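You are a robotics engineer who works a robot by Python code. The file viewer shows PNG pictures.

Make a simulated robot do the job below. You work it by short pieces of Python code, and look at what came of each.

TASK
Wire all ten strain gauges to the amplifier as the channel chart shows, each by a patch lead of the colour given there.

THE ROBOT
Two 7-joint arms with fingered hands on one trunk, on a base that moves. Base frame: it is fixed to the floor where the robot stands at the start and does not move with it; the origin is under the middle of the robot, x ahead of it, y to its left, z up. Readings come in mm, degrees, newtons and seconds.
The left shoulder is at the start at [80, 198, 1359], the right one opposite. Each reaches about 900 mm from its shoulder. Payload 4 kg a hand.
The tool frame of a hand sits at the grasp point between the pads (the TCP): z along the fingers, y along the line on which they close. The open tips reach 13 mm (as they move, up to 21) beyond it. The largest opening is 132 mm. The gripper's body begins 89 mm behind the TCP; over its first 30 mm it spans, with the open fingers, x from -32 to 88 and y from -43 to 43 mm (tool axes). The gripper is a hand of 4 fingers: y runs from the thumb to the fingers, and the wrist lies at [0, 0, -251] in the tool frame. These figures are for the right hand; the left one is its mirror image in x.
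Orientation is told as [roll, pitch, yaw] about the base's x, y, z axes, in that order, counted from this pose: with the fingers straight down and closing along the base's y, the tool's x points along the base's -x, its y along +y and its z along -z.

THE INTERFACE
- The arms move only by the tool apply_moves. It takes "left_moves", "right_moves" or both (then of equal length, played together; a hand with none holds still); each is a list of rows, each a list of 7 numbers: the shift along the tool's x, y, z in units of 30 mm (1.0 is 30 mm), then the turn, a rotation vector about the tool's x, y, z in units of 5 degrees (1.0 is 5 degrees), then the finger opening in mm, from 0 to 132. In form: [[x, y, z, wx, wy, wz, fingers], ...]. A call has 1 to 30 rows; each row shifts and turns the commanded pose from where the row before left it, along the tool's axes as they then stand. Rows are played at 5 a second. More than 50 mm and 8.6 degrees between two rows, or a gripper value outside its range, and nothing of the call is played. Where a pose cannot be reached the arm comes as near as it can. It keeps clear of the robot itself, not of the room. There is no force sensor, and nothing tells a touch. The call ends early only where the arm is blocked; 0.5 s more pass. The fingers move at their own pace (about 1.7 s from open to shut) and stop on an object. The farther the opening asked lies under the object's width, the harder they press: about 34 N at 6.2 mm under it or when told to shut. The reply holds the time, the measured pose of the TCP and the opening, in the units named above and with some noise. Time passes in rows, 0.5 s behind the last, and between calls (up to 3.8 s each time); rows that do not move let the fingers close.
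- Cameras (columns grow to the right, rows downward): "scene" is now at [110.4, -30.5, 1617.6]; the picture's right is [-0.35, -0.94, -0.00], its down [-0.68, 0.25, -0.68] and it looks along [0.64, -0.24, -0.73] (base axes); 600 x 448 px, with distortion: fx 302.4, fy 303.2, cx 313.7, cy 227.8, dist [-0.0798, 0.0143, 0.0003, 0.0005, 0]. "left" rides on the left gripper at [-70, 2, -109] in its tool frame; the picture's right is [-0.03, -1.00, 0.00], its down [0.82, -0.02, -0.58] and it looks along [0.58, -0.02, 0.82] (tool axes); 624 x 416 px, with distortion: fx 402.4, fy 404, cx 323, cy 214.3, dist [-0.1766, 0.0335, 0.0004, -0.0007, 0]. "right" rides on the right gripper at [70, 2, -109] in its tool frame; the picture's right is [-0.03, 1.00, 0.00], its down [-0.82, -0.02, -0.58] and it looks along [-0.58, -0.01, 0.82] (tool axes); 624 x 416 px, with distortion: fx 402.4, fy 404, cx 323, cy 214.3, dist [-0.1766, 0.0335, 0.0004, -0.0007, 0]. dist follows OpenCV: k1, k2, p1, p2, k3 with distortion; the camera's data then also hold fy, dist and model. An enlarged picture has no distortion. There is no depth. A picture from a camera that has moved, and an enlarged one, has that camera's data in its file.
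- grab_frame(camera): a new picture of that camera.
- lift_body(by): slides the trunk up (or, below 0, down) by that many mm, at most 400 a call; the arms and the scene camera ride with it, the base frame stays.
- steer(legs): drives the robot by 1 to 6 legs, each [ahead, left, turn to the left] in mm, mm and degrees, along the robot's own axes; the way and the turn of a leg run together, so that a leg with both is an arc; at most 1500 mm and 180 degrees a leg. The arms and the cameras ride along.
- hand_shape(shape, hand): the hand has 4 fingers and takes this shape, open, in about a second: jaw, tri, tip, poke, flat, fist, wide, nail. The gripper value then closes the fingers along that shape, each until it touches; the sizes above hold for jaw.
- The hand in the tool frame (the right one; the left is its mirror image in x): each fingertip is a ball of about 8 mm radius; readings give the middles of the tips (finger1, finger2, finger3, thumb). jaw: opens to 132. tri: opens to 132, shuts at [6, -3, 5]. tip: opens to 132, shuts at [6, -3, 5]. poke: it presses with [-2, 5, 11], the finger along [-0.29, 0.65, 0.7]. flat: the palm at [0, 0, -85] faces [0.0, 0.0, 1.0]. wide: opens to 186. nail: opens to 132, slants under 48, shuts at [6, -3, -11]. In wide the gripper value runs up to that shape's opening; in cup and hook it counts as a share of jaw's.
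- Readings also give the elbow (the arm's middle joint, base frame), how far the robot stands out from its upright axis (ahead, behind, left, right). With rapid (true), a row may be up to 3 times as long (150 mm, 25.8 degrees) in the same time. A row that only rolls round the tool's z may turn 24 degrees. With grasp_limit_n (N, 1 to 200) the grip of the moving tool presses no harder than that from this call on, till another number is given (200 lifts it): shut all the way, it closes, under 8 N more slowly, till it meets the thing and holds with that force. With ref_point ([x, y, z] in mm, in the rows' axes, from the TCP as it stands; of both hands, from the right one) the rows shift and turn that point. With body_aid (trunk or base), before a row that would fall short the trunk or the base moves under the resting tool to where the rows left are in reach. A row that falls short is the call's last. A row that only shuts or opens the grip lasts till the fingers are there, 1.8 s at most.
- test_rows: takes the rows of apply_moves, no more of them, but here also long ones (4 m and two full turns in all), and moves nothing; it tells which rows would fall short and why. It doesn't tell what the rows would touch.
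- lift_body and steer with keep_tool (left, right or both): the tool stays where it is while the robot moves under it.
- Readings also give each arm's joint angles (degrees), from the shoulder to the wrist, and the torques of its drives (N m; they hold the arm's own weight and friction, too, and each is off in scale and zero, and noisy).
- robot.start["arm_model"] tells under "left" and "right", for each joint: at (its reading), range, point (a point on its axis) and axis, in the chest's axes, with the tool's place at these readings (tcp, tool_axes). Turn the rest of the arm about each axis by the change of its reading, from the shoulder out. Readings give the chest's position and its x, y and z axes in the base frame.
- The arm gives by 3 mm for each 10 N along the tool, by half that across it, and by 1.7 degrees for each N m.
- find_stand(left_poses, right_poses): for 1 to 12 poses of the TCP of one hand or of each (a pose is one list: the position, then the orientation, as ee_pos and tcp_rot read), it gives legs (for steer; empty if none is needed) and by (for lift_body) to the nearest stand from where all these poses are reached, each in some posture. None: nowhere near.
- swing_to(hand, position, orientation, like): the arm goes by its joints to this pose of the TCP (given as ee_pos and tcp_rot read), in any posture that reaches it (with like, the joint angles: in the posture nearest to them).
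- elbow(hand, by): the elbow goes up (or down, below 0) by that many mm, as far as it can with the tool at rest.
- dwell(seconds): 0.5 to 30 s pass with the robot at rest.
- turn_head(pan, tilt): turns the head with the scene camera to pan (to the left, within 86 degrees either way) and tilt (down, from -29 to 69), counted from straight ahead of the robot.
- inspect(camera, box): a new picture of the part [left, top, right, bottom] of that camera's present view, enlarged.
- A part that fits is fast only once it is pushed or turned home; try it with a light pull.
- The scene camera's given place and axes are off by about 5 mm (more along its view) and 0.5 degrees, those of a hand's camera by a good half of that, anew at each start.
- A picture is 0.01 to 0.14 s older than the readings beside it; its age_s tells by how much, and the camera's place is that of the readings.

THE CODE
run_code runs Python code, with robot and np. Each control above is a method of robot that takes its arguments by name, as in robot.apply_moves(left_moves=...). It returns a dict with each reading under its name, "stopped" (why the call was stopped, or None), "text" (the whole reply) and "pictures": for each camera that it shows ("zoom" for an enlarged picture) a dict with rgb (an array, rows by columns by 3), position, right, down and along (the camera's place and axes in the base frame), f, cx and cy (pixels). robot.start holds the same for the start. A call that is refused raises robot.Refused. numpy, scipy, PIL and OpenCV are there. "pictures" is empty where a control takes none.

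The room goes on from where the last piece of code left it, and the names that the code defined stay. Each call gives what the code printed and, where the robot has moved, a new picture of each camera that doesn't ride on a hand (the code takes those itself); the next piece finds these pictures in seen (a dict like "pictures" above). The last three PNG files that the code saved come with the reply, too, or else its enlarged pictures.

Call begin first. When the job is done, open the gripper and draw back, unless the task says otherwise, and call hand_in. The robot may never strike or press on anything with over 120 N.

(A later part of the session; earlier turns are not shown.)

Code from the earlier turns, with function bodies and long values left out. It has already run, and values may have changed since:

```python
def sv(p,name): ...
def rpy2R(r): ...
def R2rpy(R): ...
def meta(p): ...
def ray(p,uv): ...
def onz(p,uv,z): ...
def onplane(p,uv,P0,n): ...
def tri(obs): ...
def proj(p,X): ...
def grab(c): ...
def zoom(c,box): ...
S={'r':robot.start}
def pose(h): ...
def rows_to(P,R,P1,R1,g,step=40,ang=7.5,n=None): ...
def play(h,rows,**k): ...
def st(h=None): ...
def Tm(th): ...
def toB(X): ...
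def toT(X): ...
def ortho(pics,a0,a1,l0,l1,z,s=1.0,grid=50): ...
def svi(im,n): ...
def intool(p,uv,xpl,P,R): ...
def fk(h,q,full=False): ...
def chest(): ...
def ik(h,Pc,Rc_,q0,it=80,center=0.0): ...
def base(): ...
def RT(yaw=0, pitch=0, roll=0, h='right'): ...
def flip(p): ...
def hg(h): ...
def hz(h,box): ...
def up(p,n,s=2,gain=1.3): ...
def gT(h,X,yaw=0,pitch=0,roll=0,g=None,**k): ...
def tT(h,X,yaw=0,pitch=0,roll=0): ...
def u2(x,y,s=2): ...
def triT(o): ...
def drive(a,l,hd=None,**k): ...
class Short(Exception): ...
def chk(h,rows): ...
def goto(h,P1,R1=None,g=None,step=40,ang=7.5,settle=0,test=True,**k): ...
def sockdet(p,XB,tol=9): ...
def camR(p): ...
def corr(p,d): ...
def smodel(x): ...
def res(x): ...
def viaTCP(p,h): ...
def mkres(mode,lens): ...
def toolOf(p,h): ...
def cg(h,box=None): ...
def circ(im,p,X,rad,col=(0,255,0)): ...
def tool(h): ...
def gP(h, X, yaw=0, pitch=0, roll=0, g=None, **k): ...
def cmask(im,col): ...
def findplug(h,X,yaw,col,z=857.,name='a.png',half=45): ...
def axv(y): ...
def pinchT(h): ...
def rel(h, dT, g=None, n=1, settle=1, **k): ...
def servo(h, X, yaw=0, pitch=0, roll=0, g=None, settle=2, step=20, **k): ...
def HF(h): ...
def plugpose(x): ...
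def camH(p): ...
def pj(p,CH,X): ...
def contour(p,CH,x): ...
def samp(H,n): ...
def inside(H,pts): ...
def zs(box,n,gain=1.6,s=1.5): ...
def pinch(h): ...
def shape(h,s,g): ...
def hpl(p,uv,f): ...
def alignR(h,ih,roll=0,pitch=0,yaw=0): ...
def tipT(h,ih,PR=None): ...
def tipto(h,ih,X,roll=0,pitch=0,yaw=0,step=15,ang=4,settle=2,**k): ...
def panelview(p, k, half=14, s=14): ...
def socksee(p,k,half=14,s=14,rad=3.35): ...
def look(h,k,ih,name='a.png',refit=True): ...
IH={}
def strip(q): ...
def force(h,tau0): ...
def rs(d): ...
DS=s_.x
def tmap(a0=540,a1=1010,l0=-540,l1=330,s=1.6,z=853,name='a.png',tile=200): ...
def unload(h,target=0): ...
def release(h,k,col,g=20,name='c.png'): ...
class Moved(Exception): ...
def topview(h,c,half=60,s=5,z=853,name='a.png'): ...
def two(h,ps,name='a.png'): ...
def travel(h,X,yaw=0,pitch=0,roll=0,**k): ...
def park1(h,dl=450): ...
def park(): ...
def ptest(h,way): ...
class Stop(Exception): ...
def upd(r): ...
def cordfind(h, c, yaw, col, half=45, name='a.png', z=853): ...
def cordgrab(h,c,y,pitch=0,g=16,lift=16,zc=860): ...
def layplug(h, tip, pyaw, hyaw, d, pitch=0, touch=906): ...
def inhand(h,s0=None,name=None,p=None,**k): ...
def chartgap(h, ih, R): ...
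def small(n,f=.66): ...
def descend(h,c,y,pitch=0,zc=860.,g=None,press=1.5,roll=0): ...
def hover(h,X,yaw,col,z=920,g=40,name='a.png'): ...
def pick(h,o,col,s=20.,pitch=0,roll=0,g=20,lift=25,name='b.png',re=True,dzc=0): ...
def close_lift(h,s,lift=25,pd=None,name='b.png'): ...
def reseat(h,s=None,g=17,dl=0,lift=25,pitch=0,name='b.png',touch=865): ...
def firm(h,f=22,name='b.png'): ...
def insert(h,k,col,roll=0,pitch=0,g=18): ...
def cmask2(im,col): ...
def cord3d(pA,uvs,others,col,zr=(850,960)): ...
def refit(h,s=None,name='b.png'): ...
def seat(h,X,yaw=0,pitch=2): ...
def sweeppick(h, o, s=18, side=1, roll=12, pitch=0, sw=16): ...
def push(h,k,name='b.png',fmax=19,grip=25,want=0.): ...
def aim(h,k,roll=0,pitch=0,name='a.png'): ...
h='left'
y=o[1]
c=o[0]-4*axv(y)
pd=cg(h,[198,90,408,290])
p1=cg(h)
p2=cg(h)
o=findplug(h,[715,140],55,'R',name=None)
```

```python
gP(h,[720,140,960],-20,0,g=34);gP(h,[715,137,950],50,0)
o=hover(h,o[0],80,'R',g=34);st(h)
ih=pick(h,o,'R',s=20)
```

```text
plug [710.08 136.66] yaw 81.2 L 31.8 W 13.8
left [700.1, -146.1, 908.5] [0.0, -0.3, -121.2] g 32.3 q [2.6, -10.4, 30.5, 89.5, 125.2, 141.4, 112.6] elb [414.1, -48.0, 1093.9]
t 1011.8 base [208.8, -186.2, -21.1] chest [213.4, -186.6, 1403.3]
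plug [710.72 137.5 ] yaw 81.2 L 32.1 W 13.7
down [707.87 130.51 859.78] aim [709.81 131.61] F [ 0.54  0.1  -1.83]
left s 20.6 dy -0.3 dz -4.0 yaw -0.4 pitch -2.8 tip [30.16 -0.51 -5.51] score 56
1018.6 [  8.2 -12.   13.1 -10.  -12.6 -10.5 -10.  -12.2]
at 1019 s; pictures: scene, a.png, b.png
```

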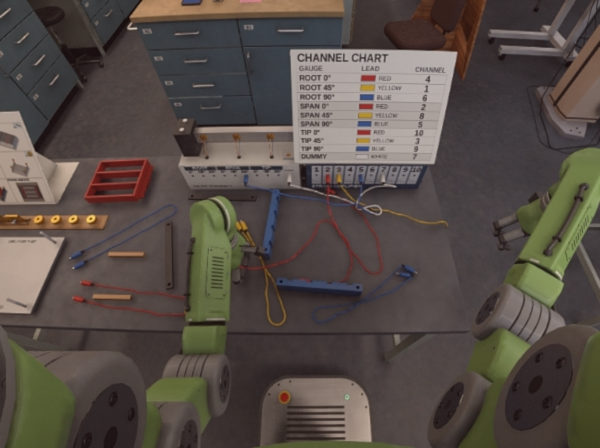

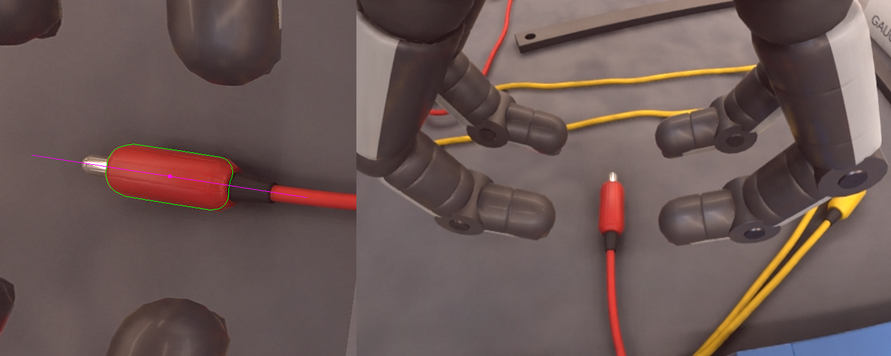

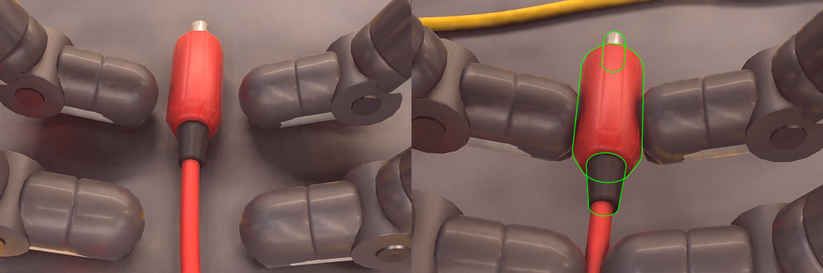

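```python
gP(h,[720,100,960],70,0,step=20);rel(h,[0,0,0],g=0,settle=3,grasp_limit_n=10)
gP(h,[760,60,1020],40,0,step=20);gP(h,[880,60,1010],0,0,step=20)
drive(375,-100,keep_tool='left')
gP(h,[935,84,950],0,0,step=20,settle=1);refit(h);up(cg(h),'a.png',1)
```

```text
base T [ 376.51 -100.74] -0.3500000000000014
left s 19.5 dy -0.1 dz -5.0 yaw 0.9 pitch 0.9 tip [29.36  0.38 -4.52] score 54
at 1032 s; pictures: scene, b.png, a.png
```

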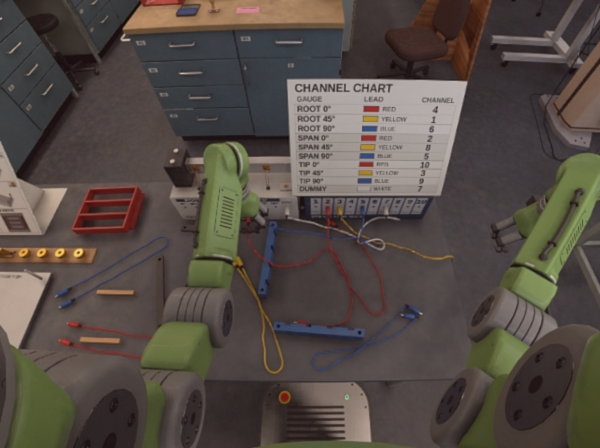

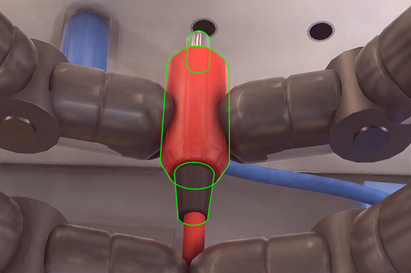

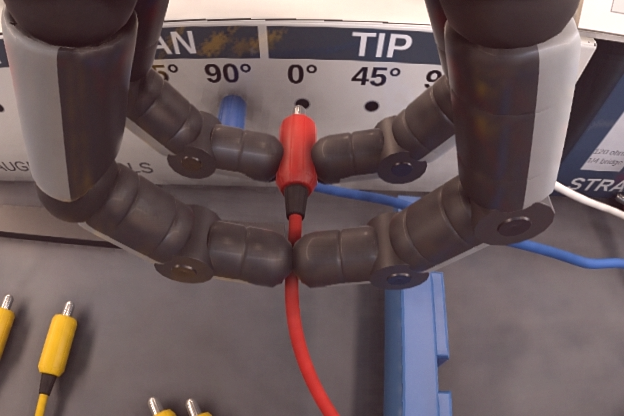

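```python
insert(h,'G7','R',roll=10)
```

```text
left s 19.3 dy -0.1 dz -4.9 yaw 0.9 pitch 0.9 tip [29.21  0.38 -4.42] score 55
left s 19.4 dy 0.0 dz -5.1 yaw 1.4 pitch 1.0 tip [29.27  0.71 -4.6 ] score 54
G7 seen-nom [ 0.65 -0.38] q 0.99 r 3.33 socket-tip [13.35  1.21 -0.75] axis yaw/pitch [0.52 0.01]
left s 19.5 dy -0.0 dz -5.3 yaw 1.4 pitch 1.1 tip [29.39  0.71 -4.72] score 51
G7 seen-nom [1.07 0.54] q 0.99 r 3.32 socket-tip [ 4.67 -0.35  0.06] axis yaw/pitch [0.37 0.14]
depth/force/pitch -2/1/2 -0/1/2 2/1/2 3/5/0 6/8/0 7/10/0 7/14/1 12/12/0 12/17/0 12/22/1 end [11.58  0.81 -1.47] [22.15 -1.07 -5.07] slip 0.6
pull [-5.27 -1.35  1.08] moved -1.4
inserted
at 1047 s; pictures: scene, a.png, b.png, c.png
```

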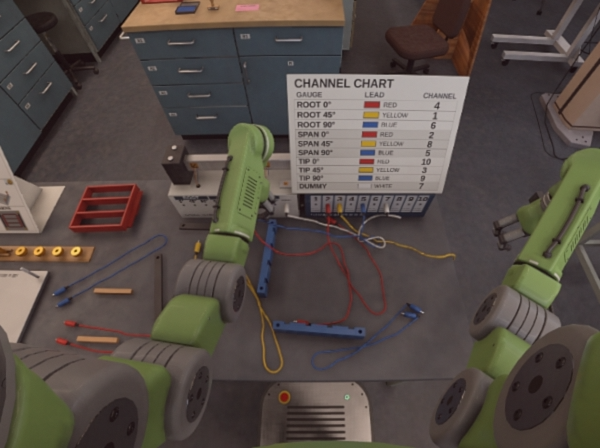

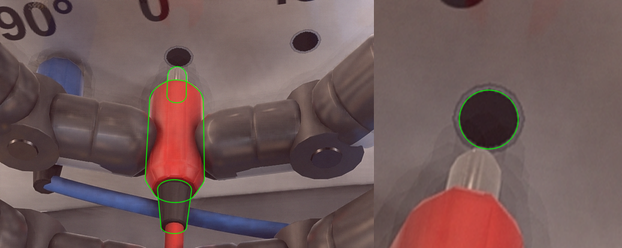

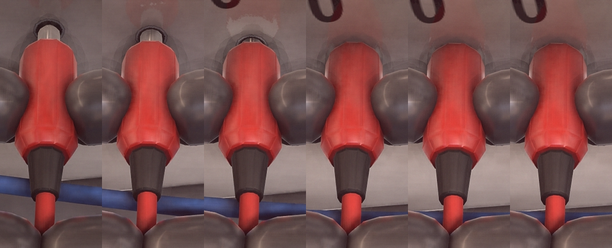

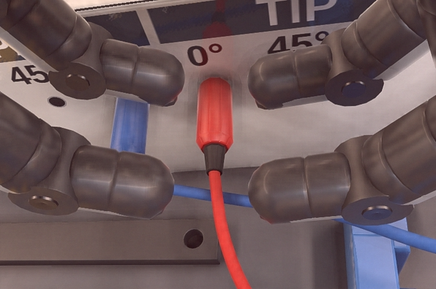

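```python
def park1(h,dl=450):
    b=toT(base()[0]);sg=1 if h=='left' else -1
    X=pinchT(h)[0]
    if X[2]<985:rel(h,[-20 if X[0]>940 else 0,0,1000-X[2]],n=3,settle=0)
    X=pinchT(h)[0];aa=min(b[0]+490,885)
    if sg*(X[1]-b[1])<260 and X[0]<aa-15: travel(h,[aa,X[1]+np.clip(b[1]+sg*200-X[1],-80,80),1005])
    if sg*(X[1]-b[1])<260: travel(h,[aa,b[1]+sg*330,1010])
    travel(h,[b[0]+450,b[1]+sg*dl,1015])
park1('left',480);tmap(520,1010,-560,300,1.4);pass
```

```text
at 1051 s; pictures: scene, a.png
```

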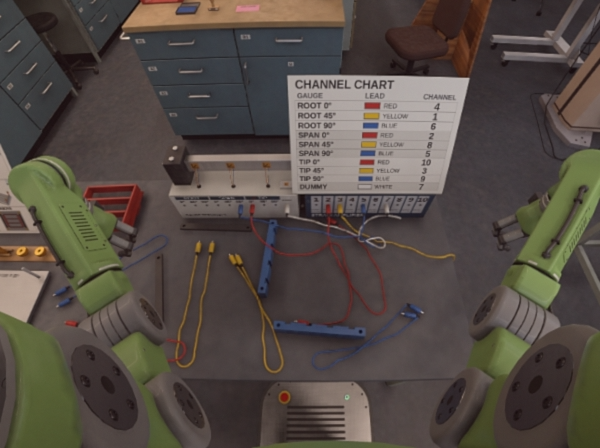

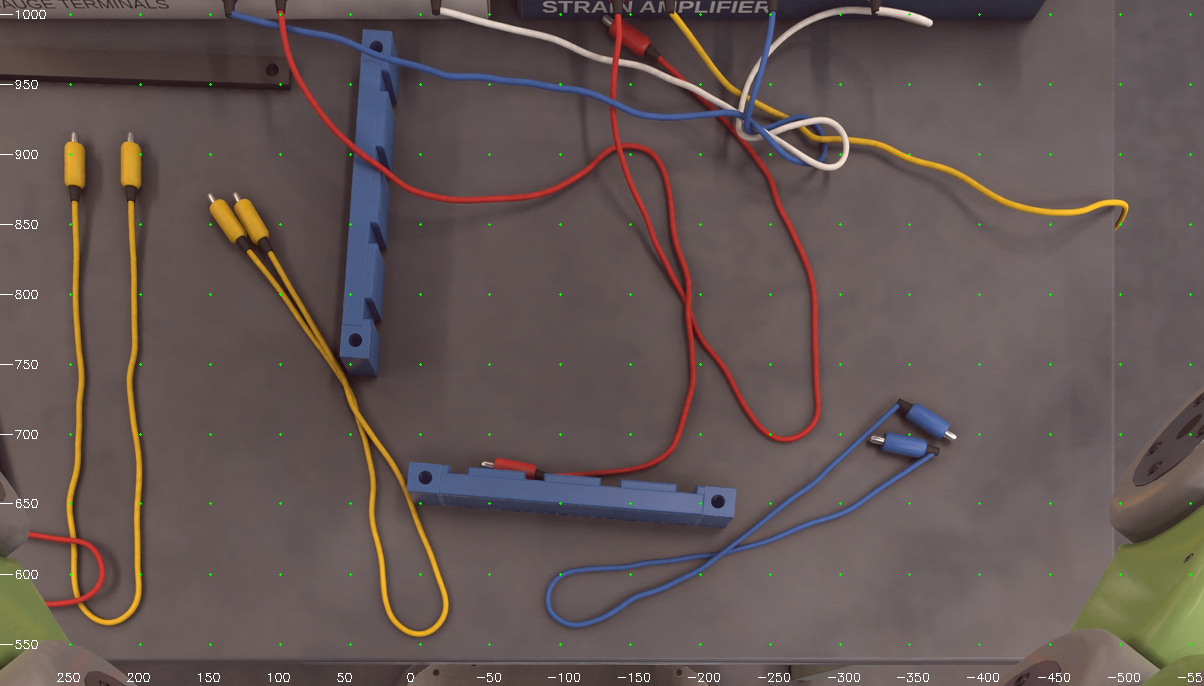

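```python
h='left'
gP(h,[870,150,1010],0,0,g=20);gP(h,[830,-60,1010],-10,0);gP(h,[730,-194,920],-15,0,settle=2)
c,y=cordfind(h,[730,-195],-10,'R')
```

```text
cord [ 730.48 -192.28] -14.576159465537764
at 1057 s; pictures: scene, a.png
```

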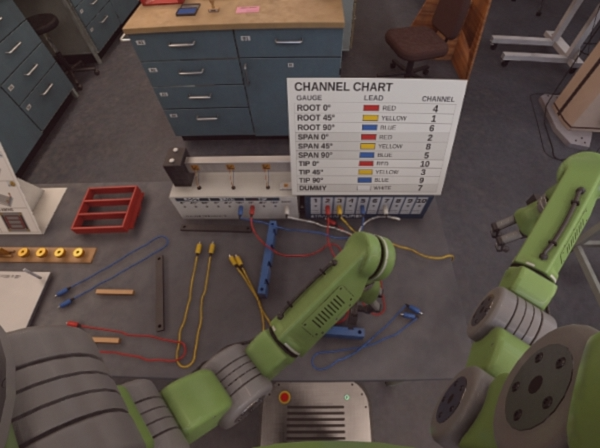

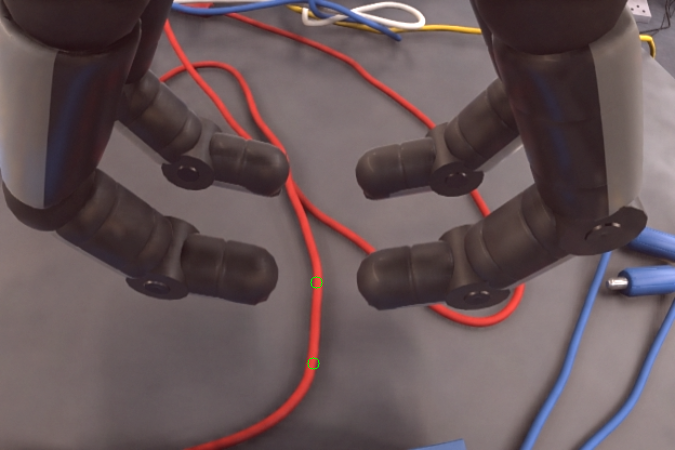

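```python
cordgrab(h,c,y,g=17);small('b.png',.5)
gP(h,[745,-196,935],-25,0,step=12);gP(h,[800,-170,950],-55,0,step=12,settle=2)
p=grab('scene');c=proj(p,toB([[760,-120,870]]))[0];pB=corr(zs([c[0]-75,c[1]-56,c[0]+75,c[1]+56],'a.png',s=1.1),DS);up(cg(h),'c.png',1)
```

```text
down [ 728.91 -193.21  859.  ] aim [ 730.48 -192.28] F [-0.87  1.16  0.45]
at 1066 s; pictures: scene, b.png, a.png, c.png
```

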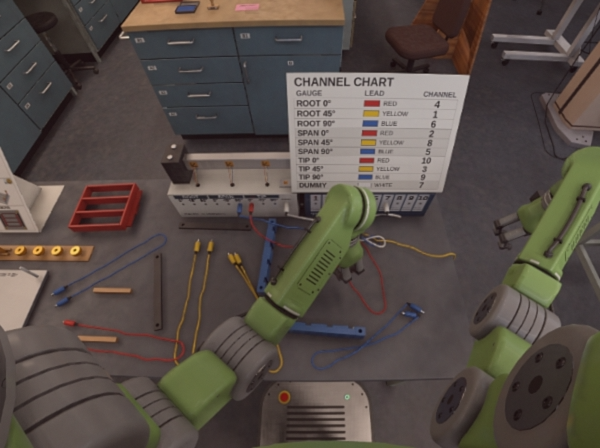

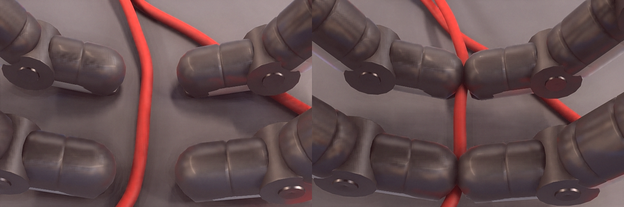

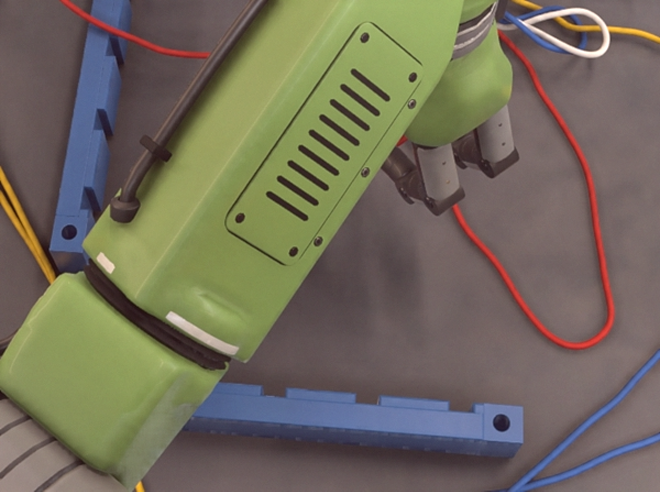

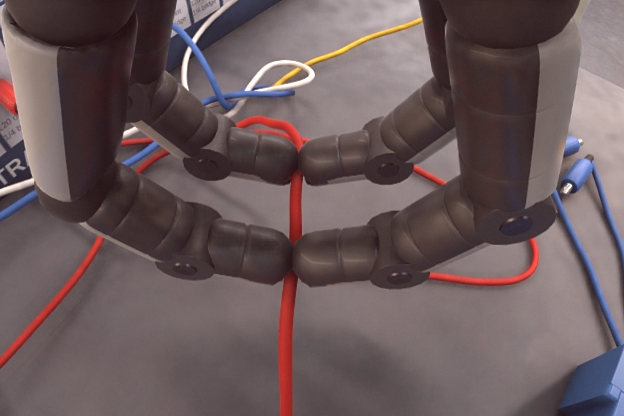

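```python
gP('right',[790,-520,1010],45,10,g=110);gP('right',[760,-430,1000],85,25,settle=2);pR=cg('right');up(pR,'a.png',1.5)
```

```text
at 1069 s; pictures: scene, a.png
```

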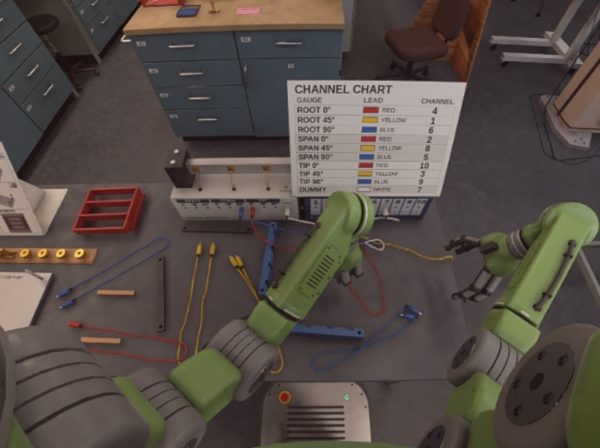

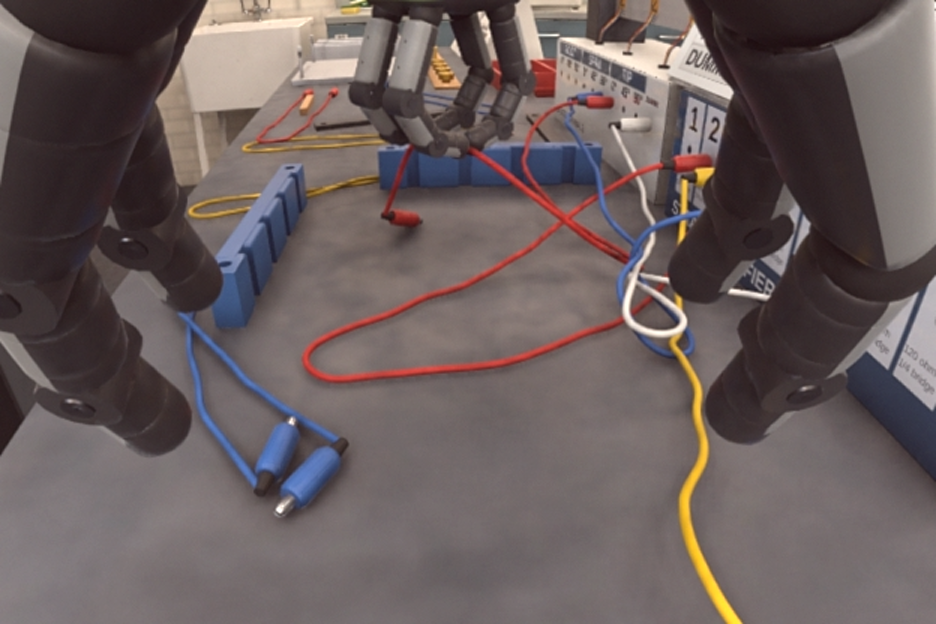

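```python
gP(h,[803,-176,925],-55,0,step=10);gP(h,[808,-190,895],-55,0,step=10);gP(h,[810,-198,876],-55,0,step=10,settle=1);p1=cg('right',[160,40,480,253])
rel(h,[0,0,0],g=20,settle=3);rel(h,[0,0,70],n=4,settle=2);p2=cg('right',[160,40,480,253]);two(h,[p1,p2])
```

```text
at 1075 s; pictures: scene, a.png
```

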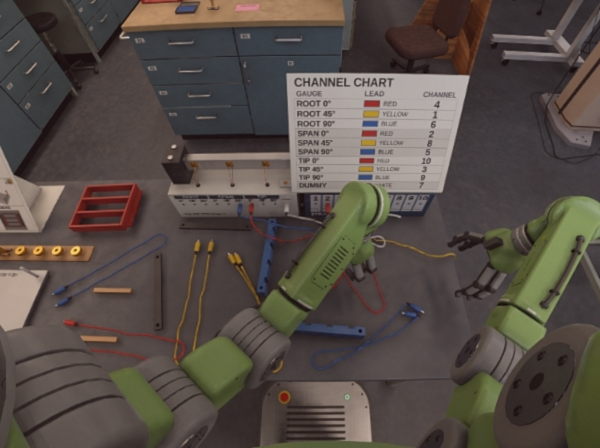

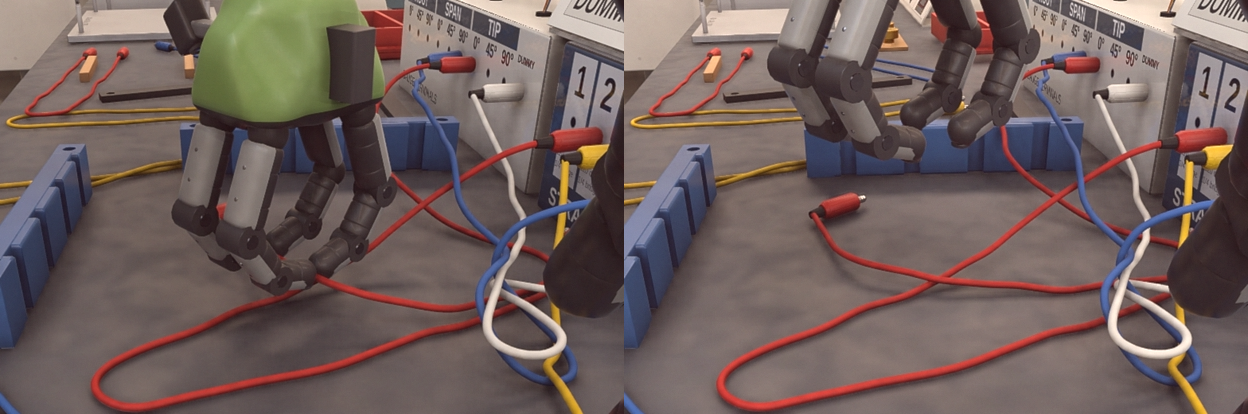

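```python
X=toT(onz(p2,(215,205),857));print(X)
gP('left',[830,-100,1010],-20,0);park1('left',480)
h='right';gP(h,[840,-330,1010],40,0,g=34)
o=hover(h,X[:2],35,'R',g=34)
```

```text
[761.15 -48.51 857.  ]
plug [767.09 -50.31] yaw 35.0 L 32.8 W 13.8
at 1087 s; pictures: scene, a.png
```

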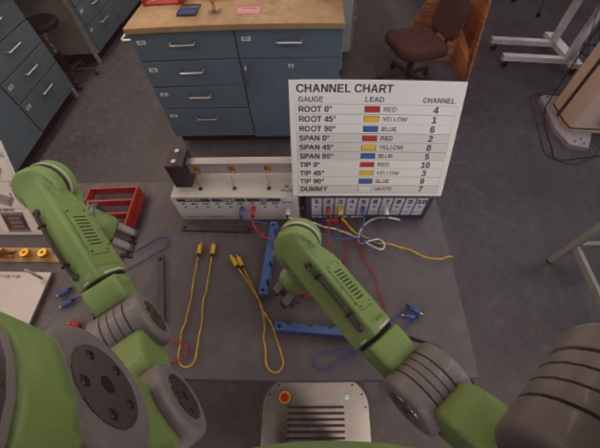

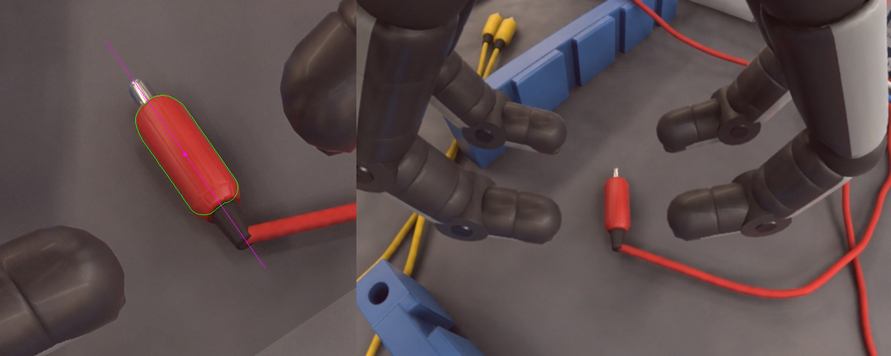

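```python
ih=pick(h,o,'R',s=19,pitch=-3)
```

```text
plug [763.72 -49.53] yaw 34.9 L 32.6 W 13.5
down [760.02 -51.57 859.76] aim [759.85 -52.23] F [-1.39 -0.58  1.98]
right s 20.3 dy 0.2 dz -5.0 yaw 0.2 pitch 3.7 tip [30.32  0.27 -3.04] score 57
1094.1 [  7.2 -13.2  12.7 -10.8 -13.1 -11.3 -11.2 -13.3]
at 1094 s; pictures: scene, b.png
```

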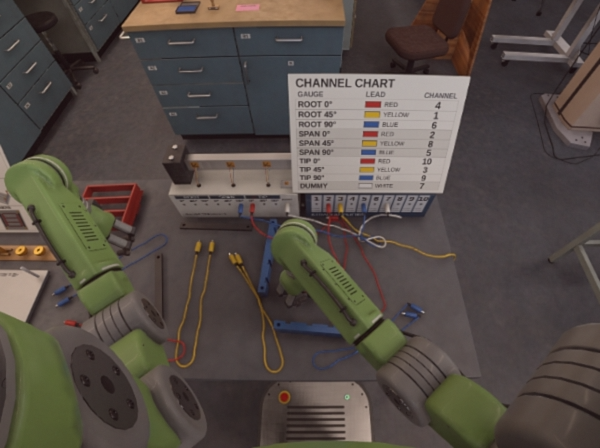

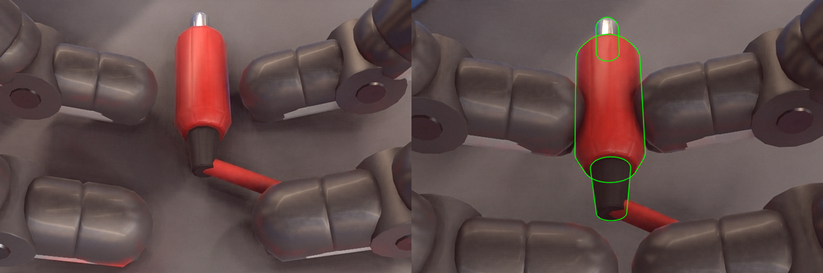

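```python
gP(h,[745,-100,930],25,0,step=20);rel(h,[0,0,0],g=0,settle=3,grasp_limit_n=10)
gP(h,[740,-190,950],10,0,step=20);gP(h,[825,-260,950],0,0,step=20);gP(h,[830,-430,960],0,0,step=20,settle=1)
p=grab('scene');c=proj(p,toB([[860,-200,870]]))[0];pB=corr(zs([c[0]-90,c[1]-67,c[0]+90,c[1]+67],'a.png',s=1.3),DS);refit(h)
```

```text
right s 20.4 dy 0.2 dz -5.2 yaw 0.1 pitch 4.3 tip [30.51  0.29 -2.96] score 63
at 1107 s; pictures: scene, a.png, b.png
```

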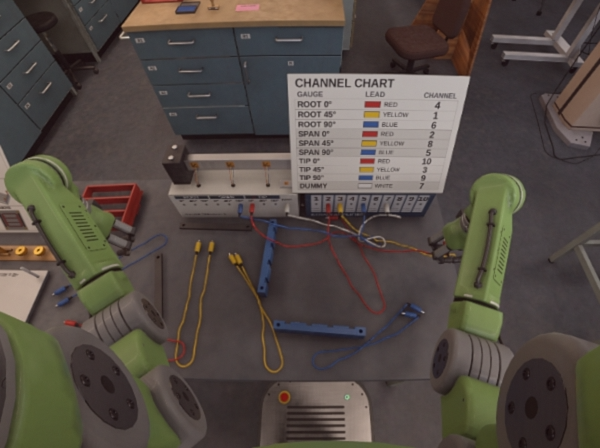

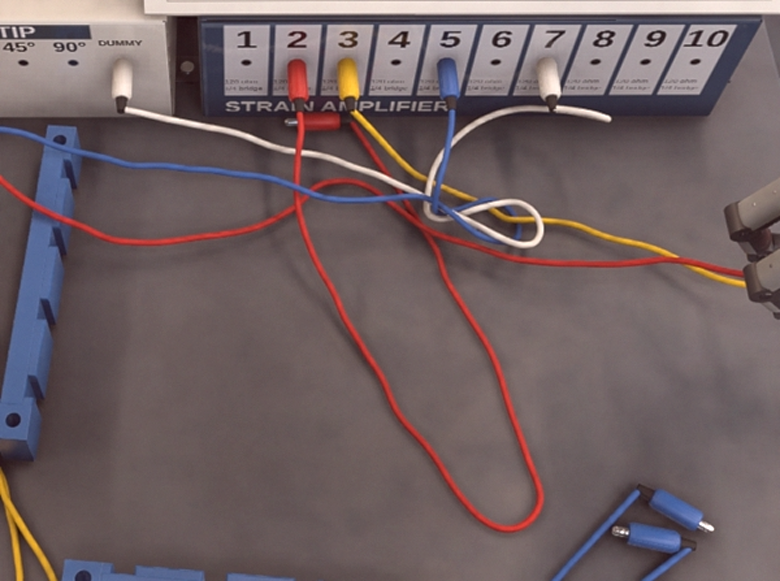

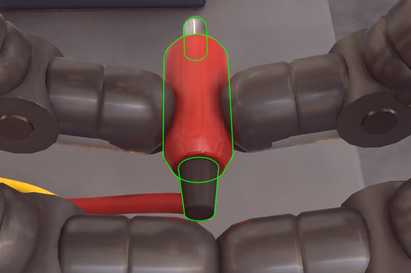

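```python
gP(h,[935,-407,945],0,0,step=20,settle=1);insert(h,'A10','R')
```

```text
plug pitch 1.0
right s 20.3 dy 0.2 dz -5.1 yaw 0.2 pitch 3.3 tip [30.32  0.29 -3.4 ] score 57
right s 20.3 dy 0.1 dz -5.2 yaw 0.1 pitch 3.3 tip [30.38  0.15 -3.43] score 56
A10 seen-nom [ 1.41 -2.45] q 0.99 r 3.35 socket-tip [16.16  1.78 -2.07] axis yaw/pitch [-0.31  0.82]
right s 20.1 dy 0.2 dz -5.0 yaw 0.4 pitch 3.3 tip [30.16  0.43 -3.28] score 55
A10 seen-nom [ 1.36 -1.51] q 0.99 r 3.34 socket-tip [ 3.53 -0.61  1.13] axis yaw/pitch [0.09 0.88]
depth/force/pitch -1/1/2 2/0/2 4/5/1 5/8/1 7/10/3 9/10/3 12/13/3 12/16/4 12/23/4 end [12.12  1.57 -2.53] [22.7  -1.18 -4.95] slip 0.5
pull [-6.07  1.46  3.07] moved -0.5
inserted
at 1131 s; pictures: scene, a.png, b.png, c.png
```

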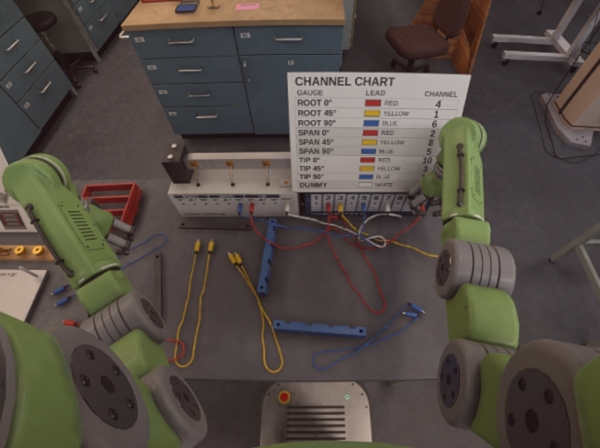

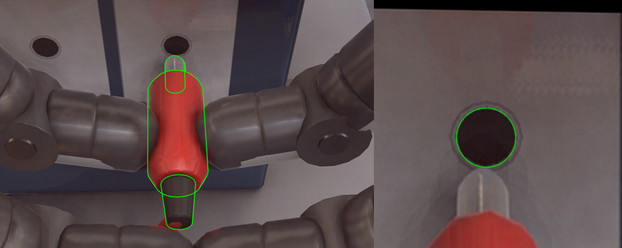

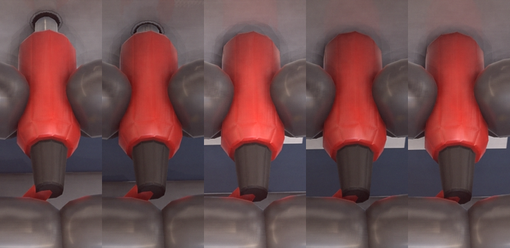

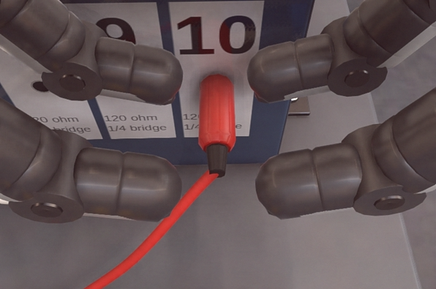

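```python
park1('right',540);tmap(520,1010,-560,300,1.4);pass
```

```text
at 1135 s; pictures: scene, a.png
```

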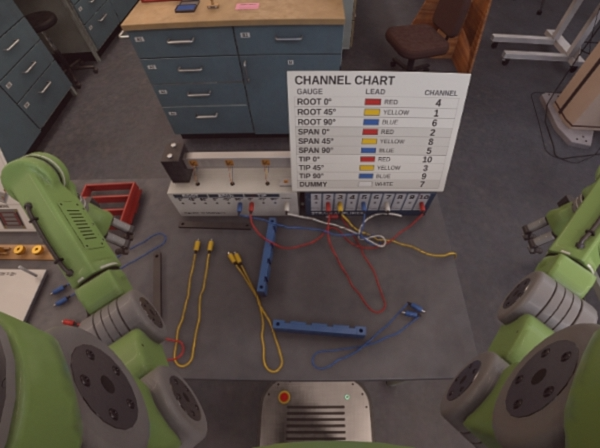

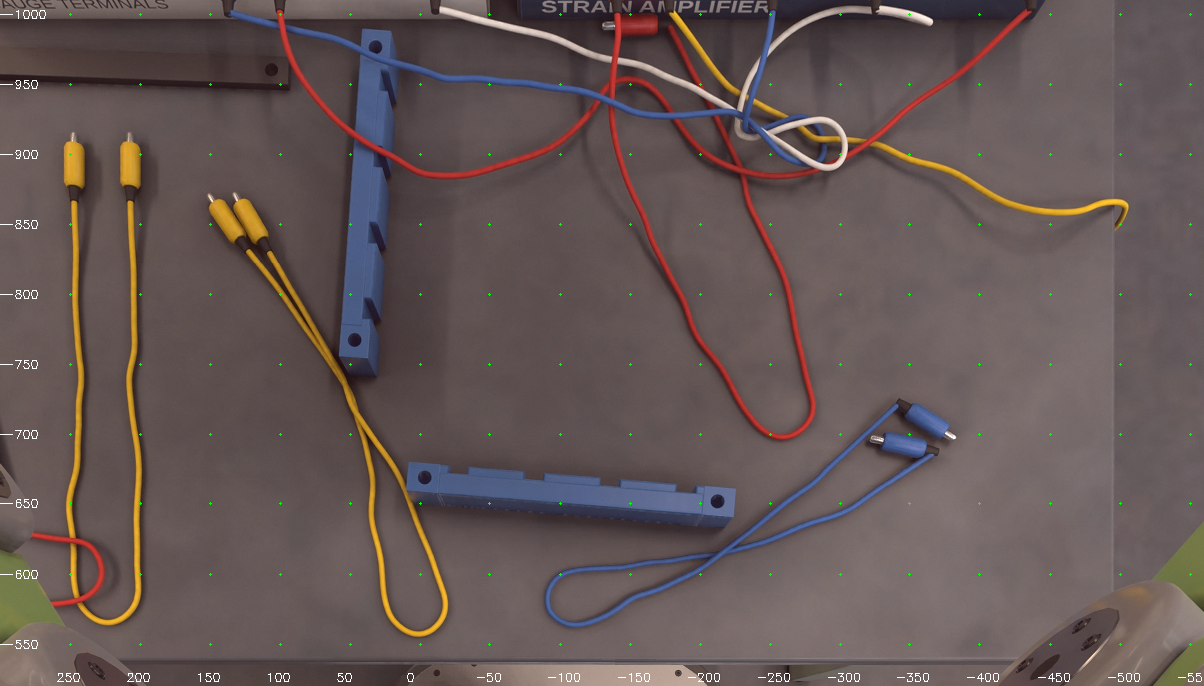

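```python
drive(250,-170);h='right'
gP(h,[760,-480,1000],-60,0,g=34)
o=hover(h,[710,-362],-125,'B',g=34)
```

```text
base T [ 247.37 -164.1 ] 0.25
plug [ 705.68 -362.63] yaw -122.8 L 31.8 W 13.1
at 1142 s; pictures: scene, a.png
```

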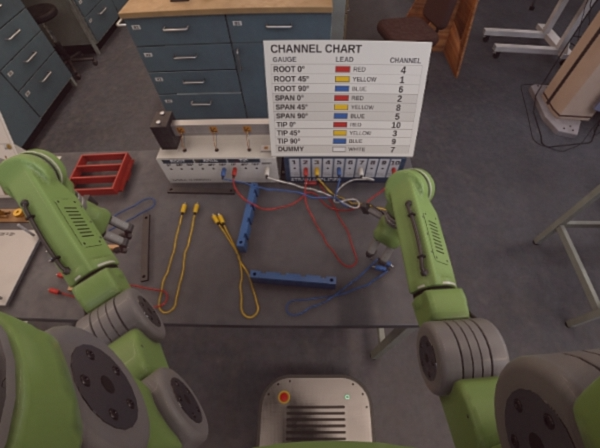

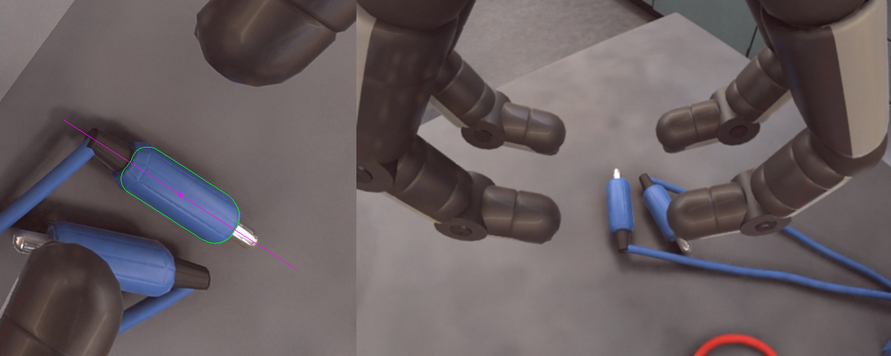

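```python
sweeppick(h,o,s=19,side=1,roll=12,pitch=-2,sw=14)
```

```text
[ 711.38 -358.43  861.94]
at 1147 s; pictures: scene, a.png
```

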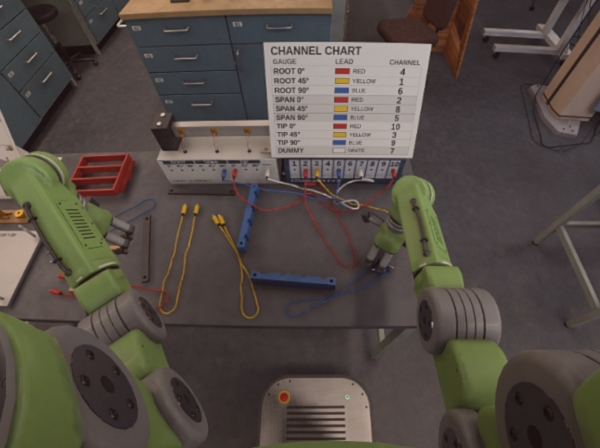

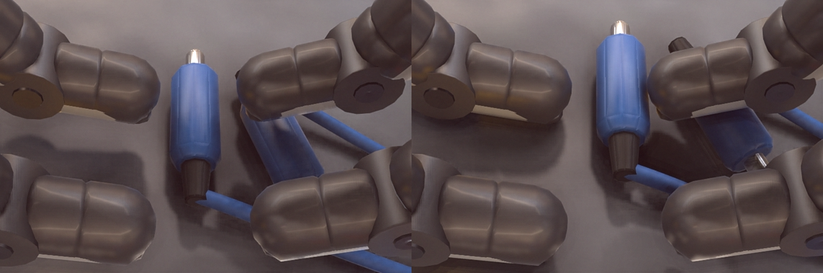

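```python
close_lift(h,19)
```

```text
right s 19.4 dy 0.7 dz -9.2 yaw 0.0 pitch 1.8 tip [29.46  0.72 -8.31] score 51
1149.7 [ 10.9 -10.8  12.  -10.  -12.5  -9.5 -11.3 -11.3]
at 1150 s; pictures: scene, b.png
```

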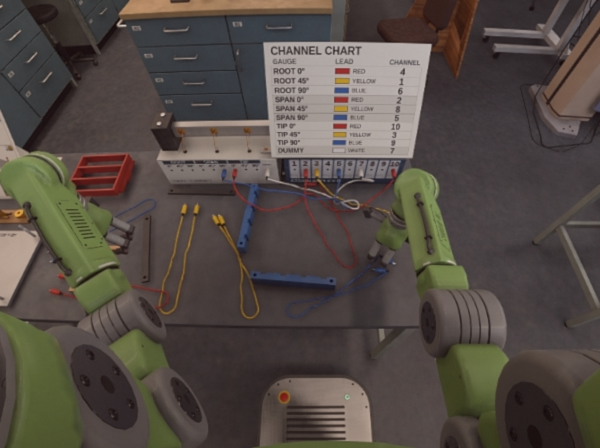

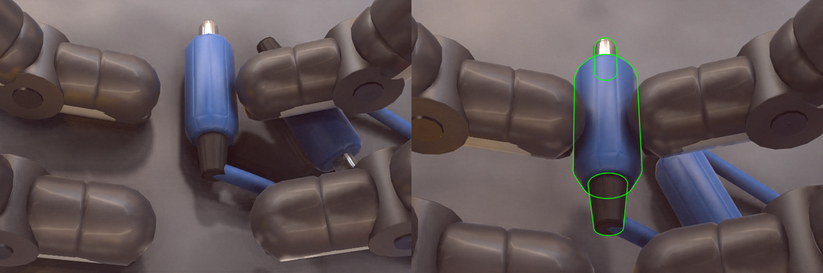

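```python
gP(h,[750,-390,890],-80,0,step=15);gP(h,[790,-395,890],-15,0,step=15);refit(h,name=None)
seat(h,[790,-395],-15,2)
```

```text
right s 17.2 dy 0.3 dz -10.2 yaw -0.1 pitch 10.5 tip [28.37  0.25 -5.12] score 48
[ 790.55 -396.09  864.5 ] [ 1.98 -1.03 -8.37]
right s 18.8 dy 0.8 dz -8.0 yaw 0.6 pitch -2.9 tip [28.13  1.07 -9.49] score 42
at 1159 s; pictures: scene, b.png
```

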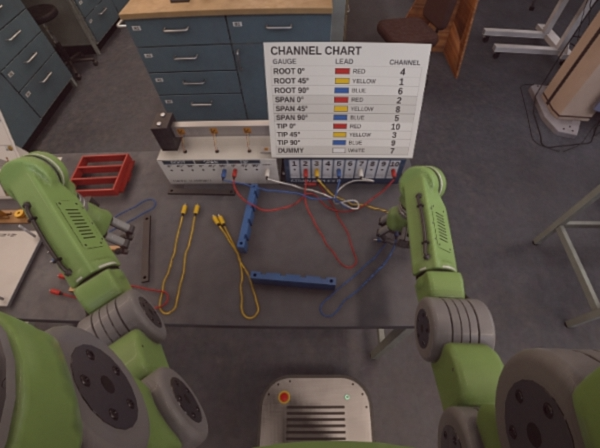

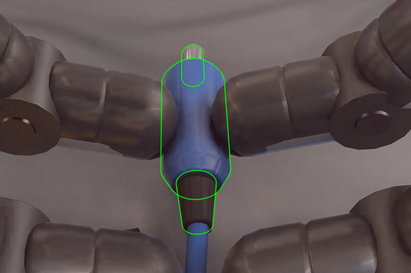

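```python
gP(h,[810,-385,950],0,0,step=20);rel(h,[0,0,0],g=0,settle=3,grasp_limit_n=10)
gP(h,[870,-380,965],0,0,step=20)
drive(255,-125,keep_tool='right');drive(376,-125,keep_tool='right')
gP(h,[935,-373,950],0,0,step=20,settle=1);refit(h);up(cg(h),'a.png',1)
```

```text
base T [ 252.5  -126.63] -0.25
base T [ 381.99 -126.28] 0.04999999999999716
right s 18.4 dy -1.4 dz -5.3 yaw 4.5 pitch 13.9 tip [28.7   0.9   1.62] score 17
at 1169 s; pictures: scene, b.png, a.png
```

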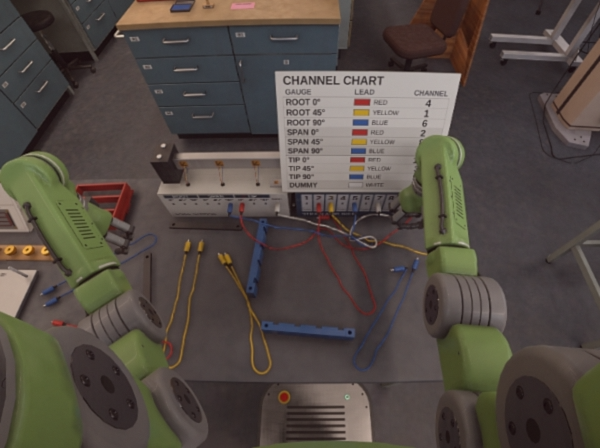

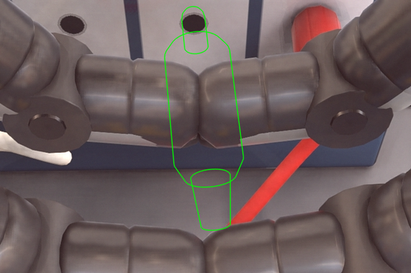

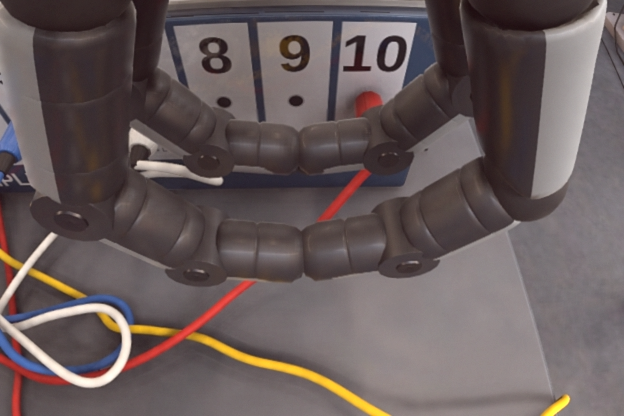

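```python
p=corr(grab('scene'),DS);X=toT(onz(p,(416,262),857));print(X)
gP(h,[900,-385,960],0,0,g=34)
o=hover(h,X[:2],-10,'B',g=34)
```

```text
[ 841.43 -408.06  857.  ]
plug [ 833.11 -403.42] yaw -25.8 L 32.0 W 13.2
at 1172 s; pictures: scene, a.png
```

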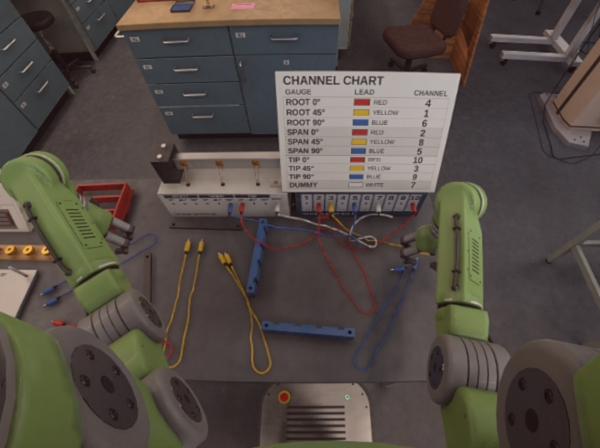

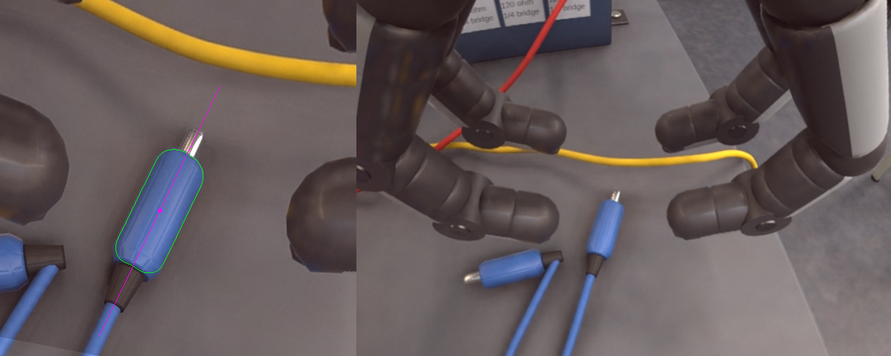

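```python
ih=pick(h,o,'B',s=19,pitch=-4,g=19,name=None);print(S['r'][h+'_gripper_width'])
rel(h,[8,-12,10],g=0,settle=4,grasp_limit_n=10);refit(h);print(S['r'][h+'_gripper_width'],np.array(S['r'][h+'_fingertips'])[:,1:].ravel())
```

```text
plug [ 832.   -404.29] yaw -26.1 L 31.8 W 12.7
down [ 828.69 -402.85  862.33] aim [ 827.4  -402.04] F [ 0.6  -0.25 -3.18]
right s 20.4 dy 0.6 dz -6.0 yaw -0.0 pitch 5.5 tip [30.63  0.61 -3.08] score 51
1179.0 [  8.5 -12.7  11.7 -10.8 -11.8 -11.  -10.7 -13.3]
8.5
right s 21.1 dy 0.7 dz -7.0 yaw 0.2 pitch 6.1 tip [31.42  0.85 -3.72] score 51
6.2 [  5.  -14.8  11.7 -10.8 -11.8 -11.1  -8.2 -13.8]
at 1180 s; pictures: scene, b.png
```

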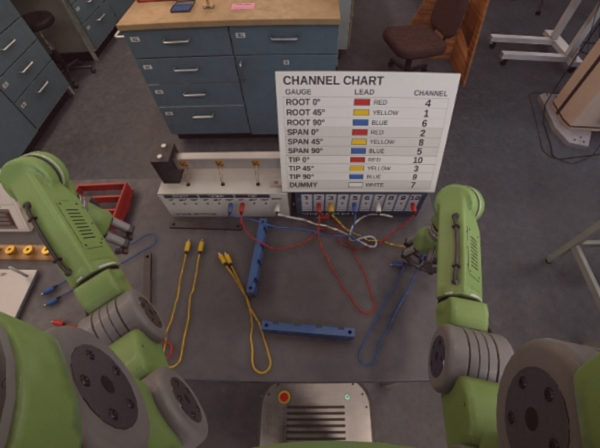

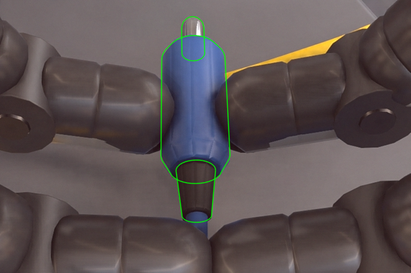

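```python
rel(h,[0,0,0],g=6,settle=2,grasp_limit_n=5)
gP(h,[815,-430,885],-25,0,step=10)
reseat(h,s=19.5,name=None)
rel(h,[0,0,0],g=0,settle=4,grasp_limit_n=10);refit(h);print(S['r'][h+'_gripper_width'])
```

```text
right s 20.9 dy 0.2 dz -4.4 yaw -1.6 pitch -0.8 tip [30.6  -0.63 -4.82] score 44
1190.5 [  9.6 -11.4  12.7  -9.5 -13.   -8.7  -9.9 -10.6]
right s 21.8 dy 0.2 dz -4.6 yaw -0.5 pitch -1.2 tip [31.51 -0.1  -5.24] score 46
4.2
at 1192 s; pictures: scene, b.png
```

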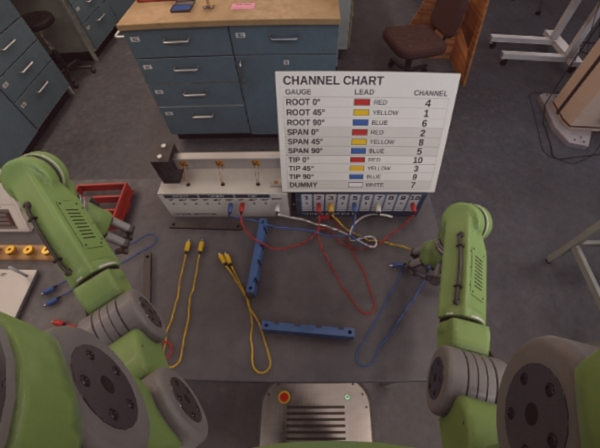

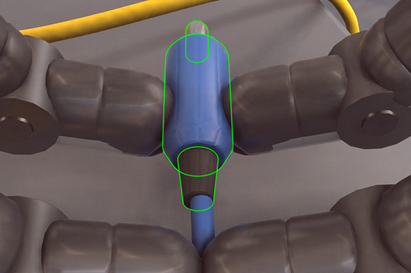

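```python
gP(h,[850,-410,955],-10,0,step=20);gP(h,[935,-373,948],0,0,step=20,settle=1);refit(h,name=None)
assert S['r'][h+'_gripper_width']>2.5 and IH[h]['x'][2]>-7.5
insert(h,'A9','B',roll=-10)
```

```text
right s 22.3 dy 0.1 dz -5.2 yaw 0.5 pitch -1.9 tip [31.89  0.37 -6.29] score 46
plug pitch 0
right s 21.5 dy 0.1 dz -4.5 yaw 0.8 pitch -2.9 tip [31.05  0.57 -6.1 ] score 47
right s 22.0 dy -0.1 dz -5.1 yaw 0.6 pitch -3.3 tip [31.42  0.19 -6.89] score 41
A9 seen-nom [ 1.25 -1.66] q 0.99 r 3.33 socket-tip [14.76  0.41 -1.87] axis yaw/pitch [-0.27 -0.38]
right s 22.6 dy -0.0 dz -5.7 yaw 0.8 pitch -3.0 tip [32.02  0.41 -7.4 ] score 39
A9 seen-nom [ 0.37 -0.25] q 0.99 r 3.33 socket-tip [2.58 0.52 0.43] axis yaw/pitch [0.08 0.07]
depth/force/pitch 1/-1/-2 2/-0/-3 5/1/-3 6/3/-5 7/7/-5 8/11/-5 9/14/-5 11/13/-5 12/18/-4 11/23/-4 end [11.41 -0.52 -1.69] [23.03 -0.02 -2.73] slip 1.5
pull [-5.74  1.92  5.54] moved -0.2
inserted
at 1222 s; pictures: scene, a.png, b.png, c.png
```

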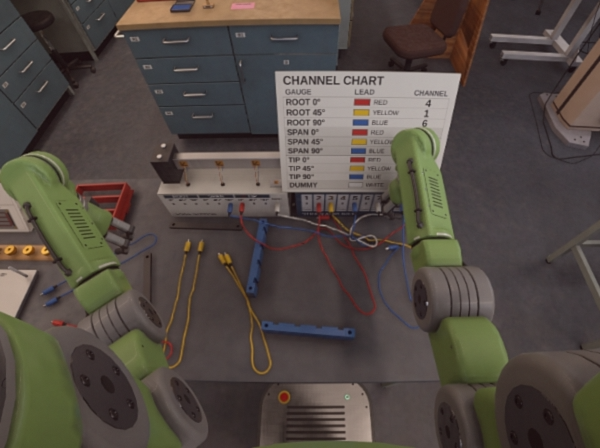

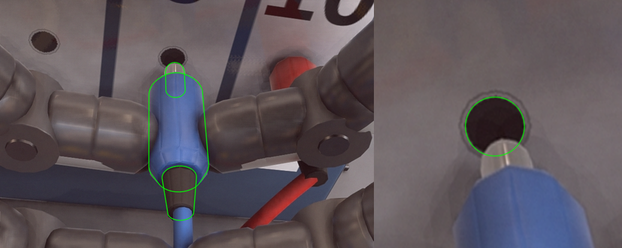

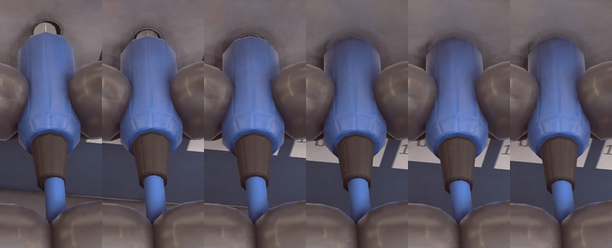

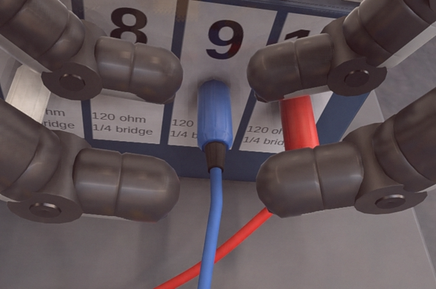

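```python
park1('right',540);tmap(560,1010,-560,100,1.7);pass
```

```text
at 1227 s; pictures: scene, a.png
```

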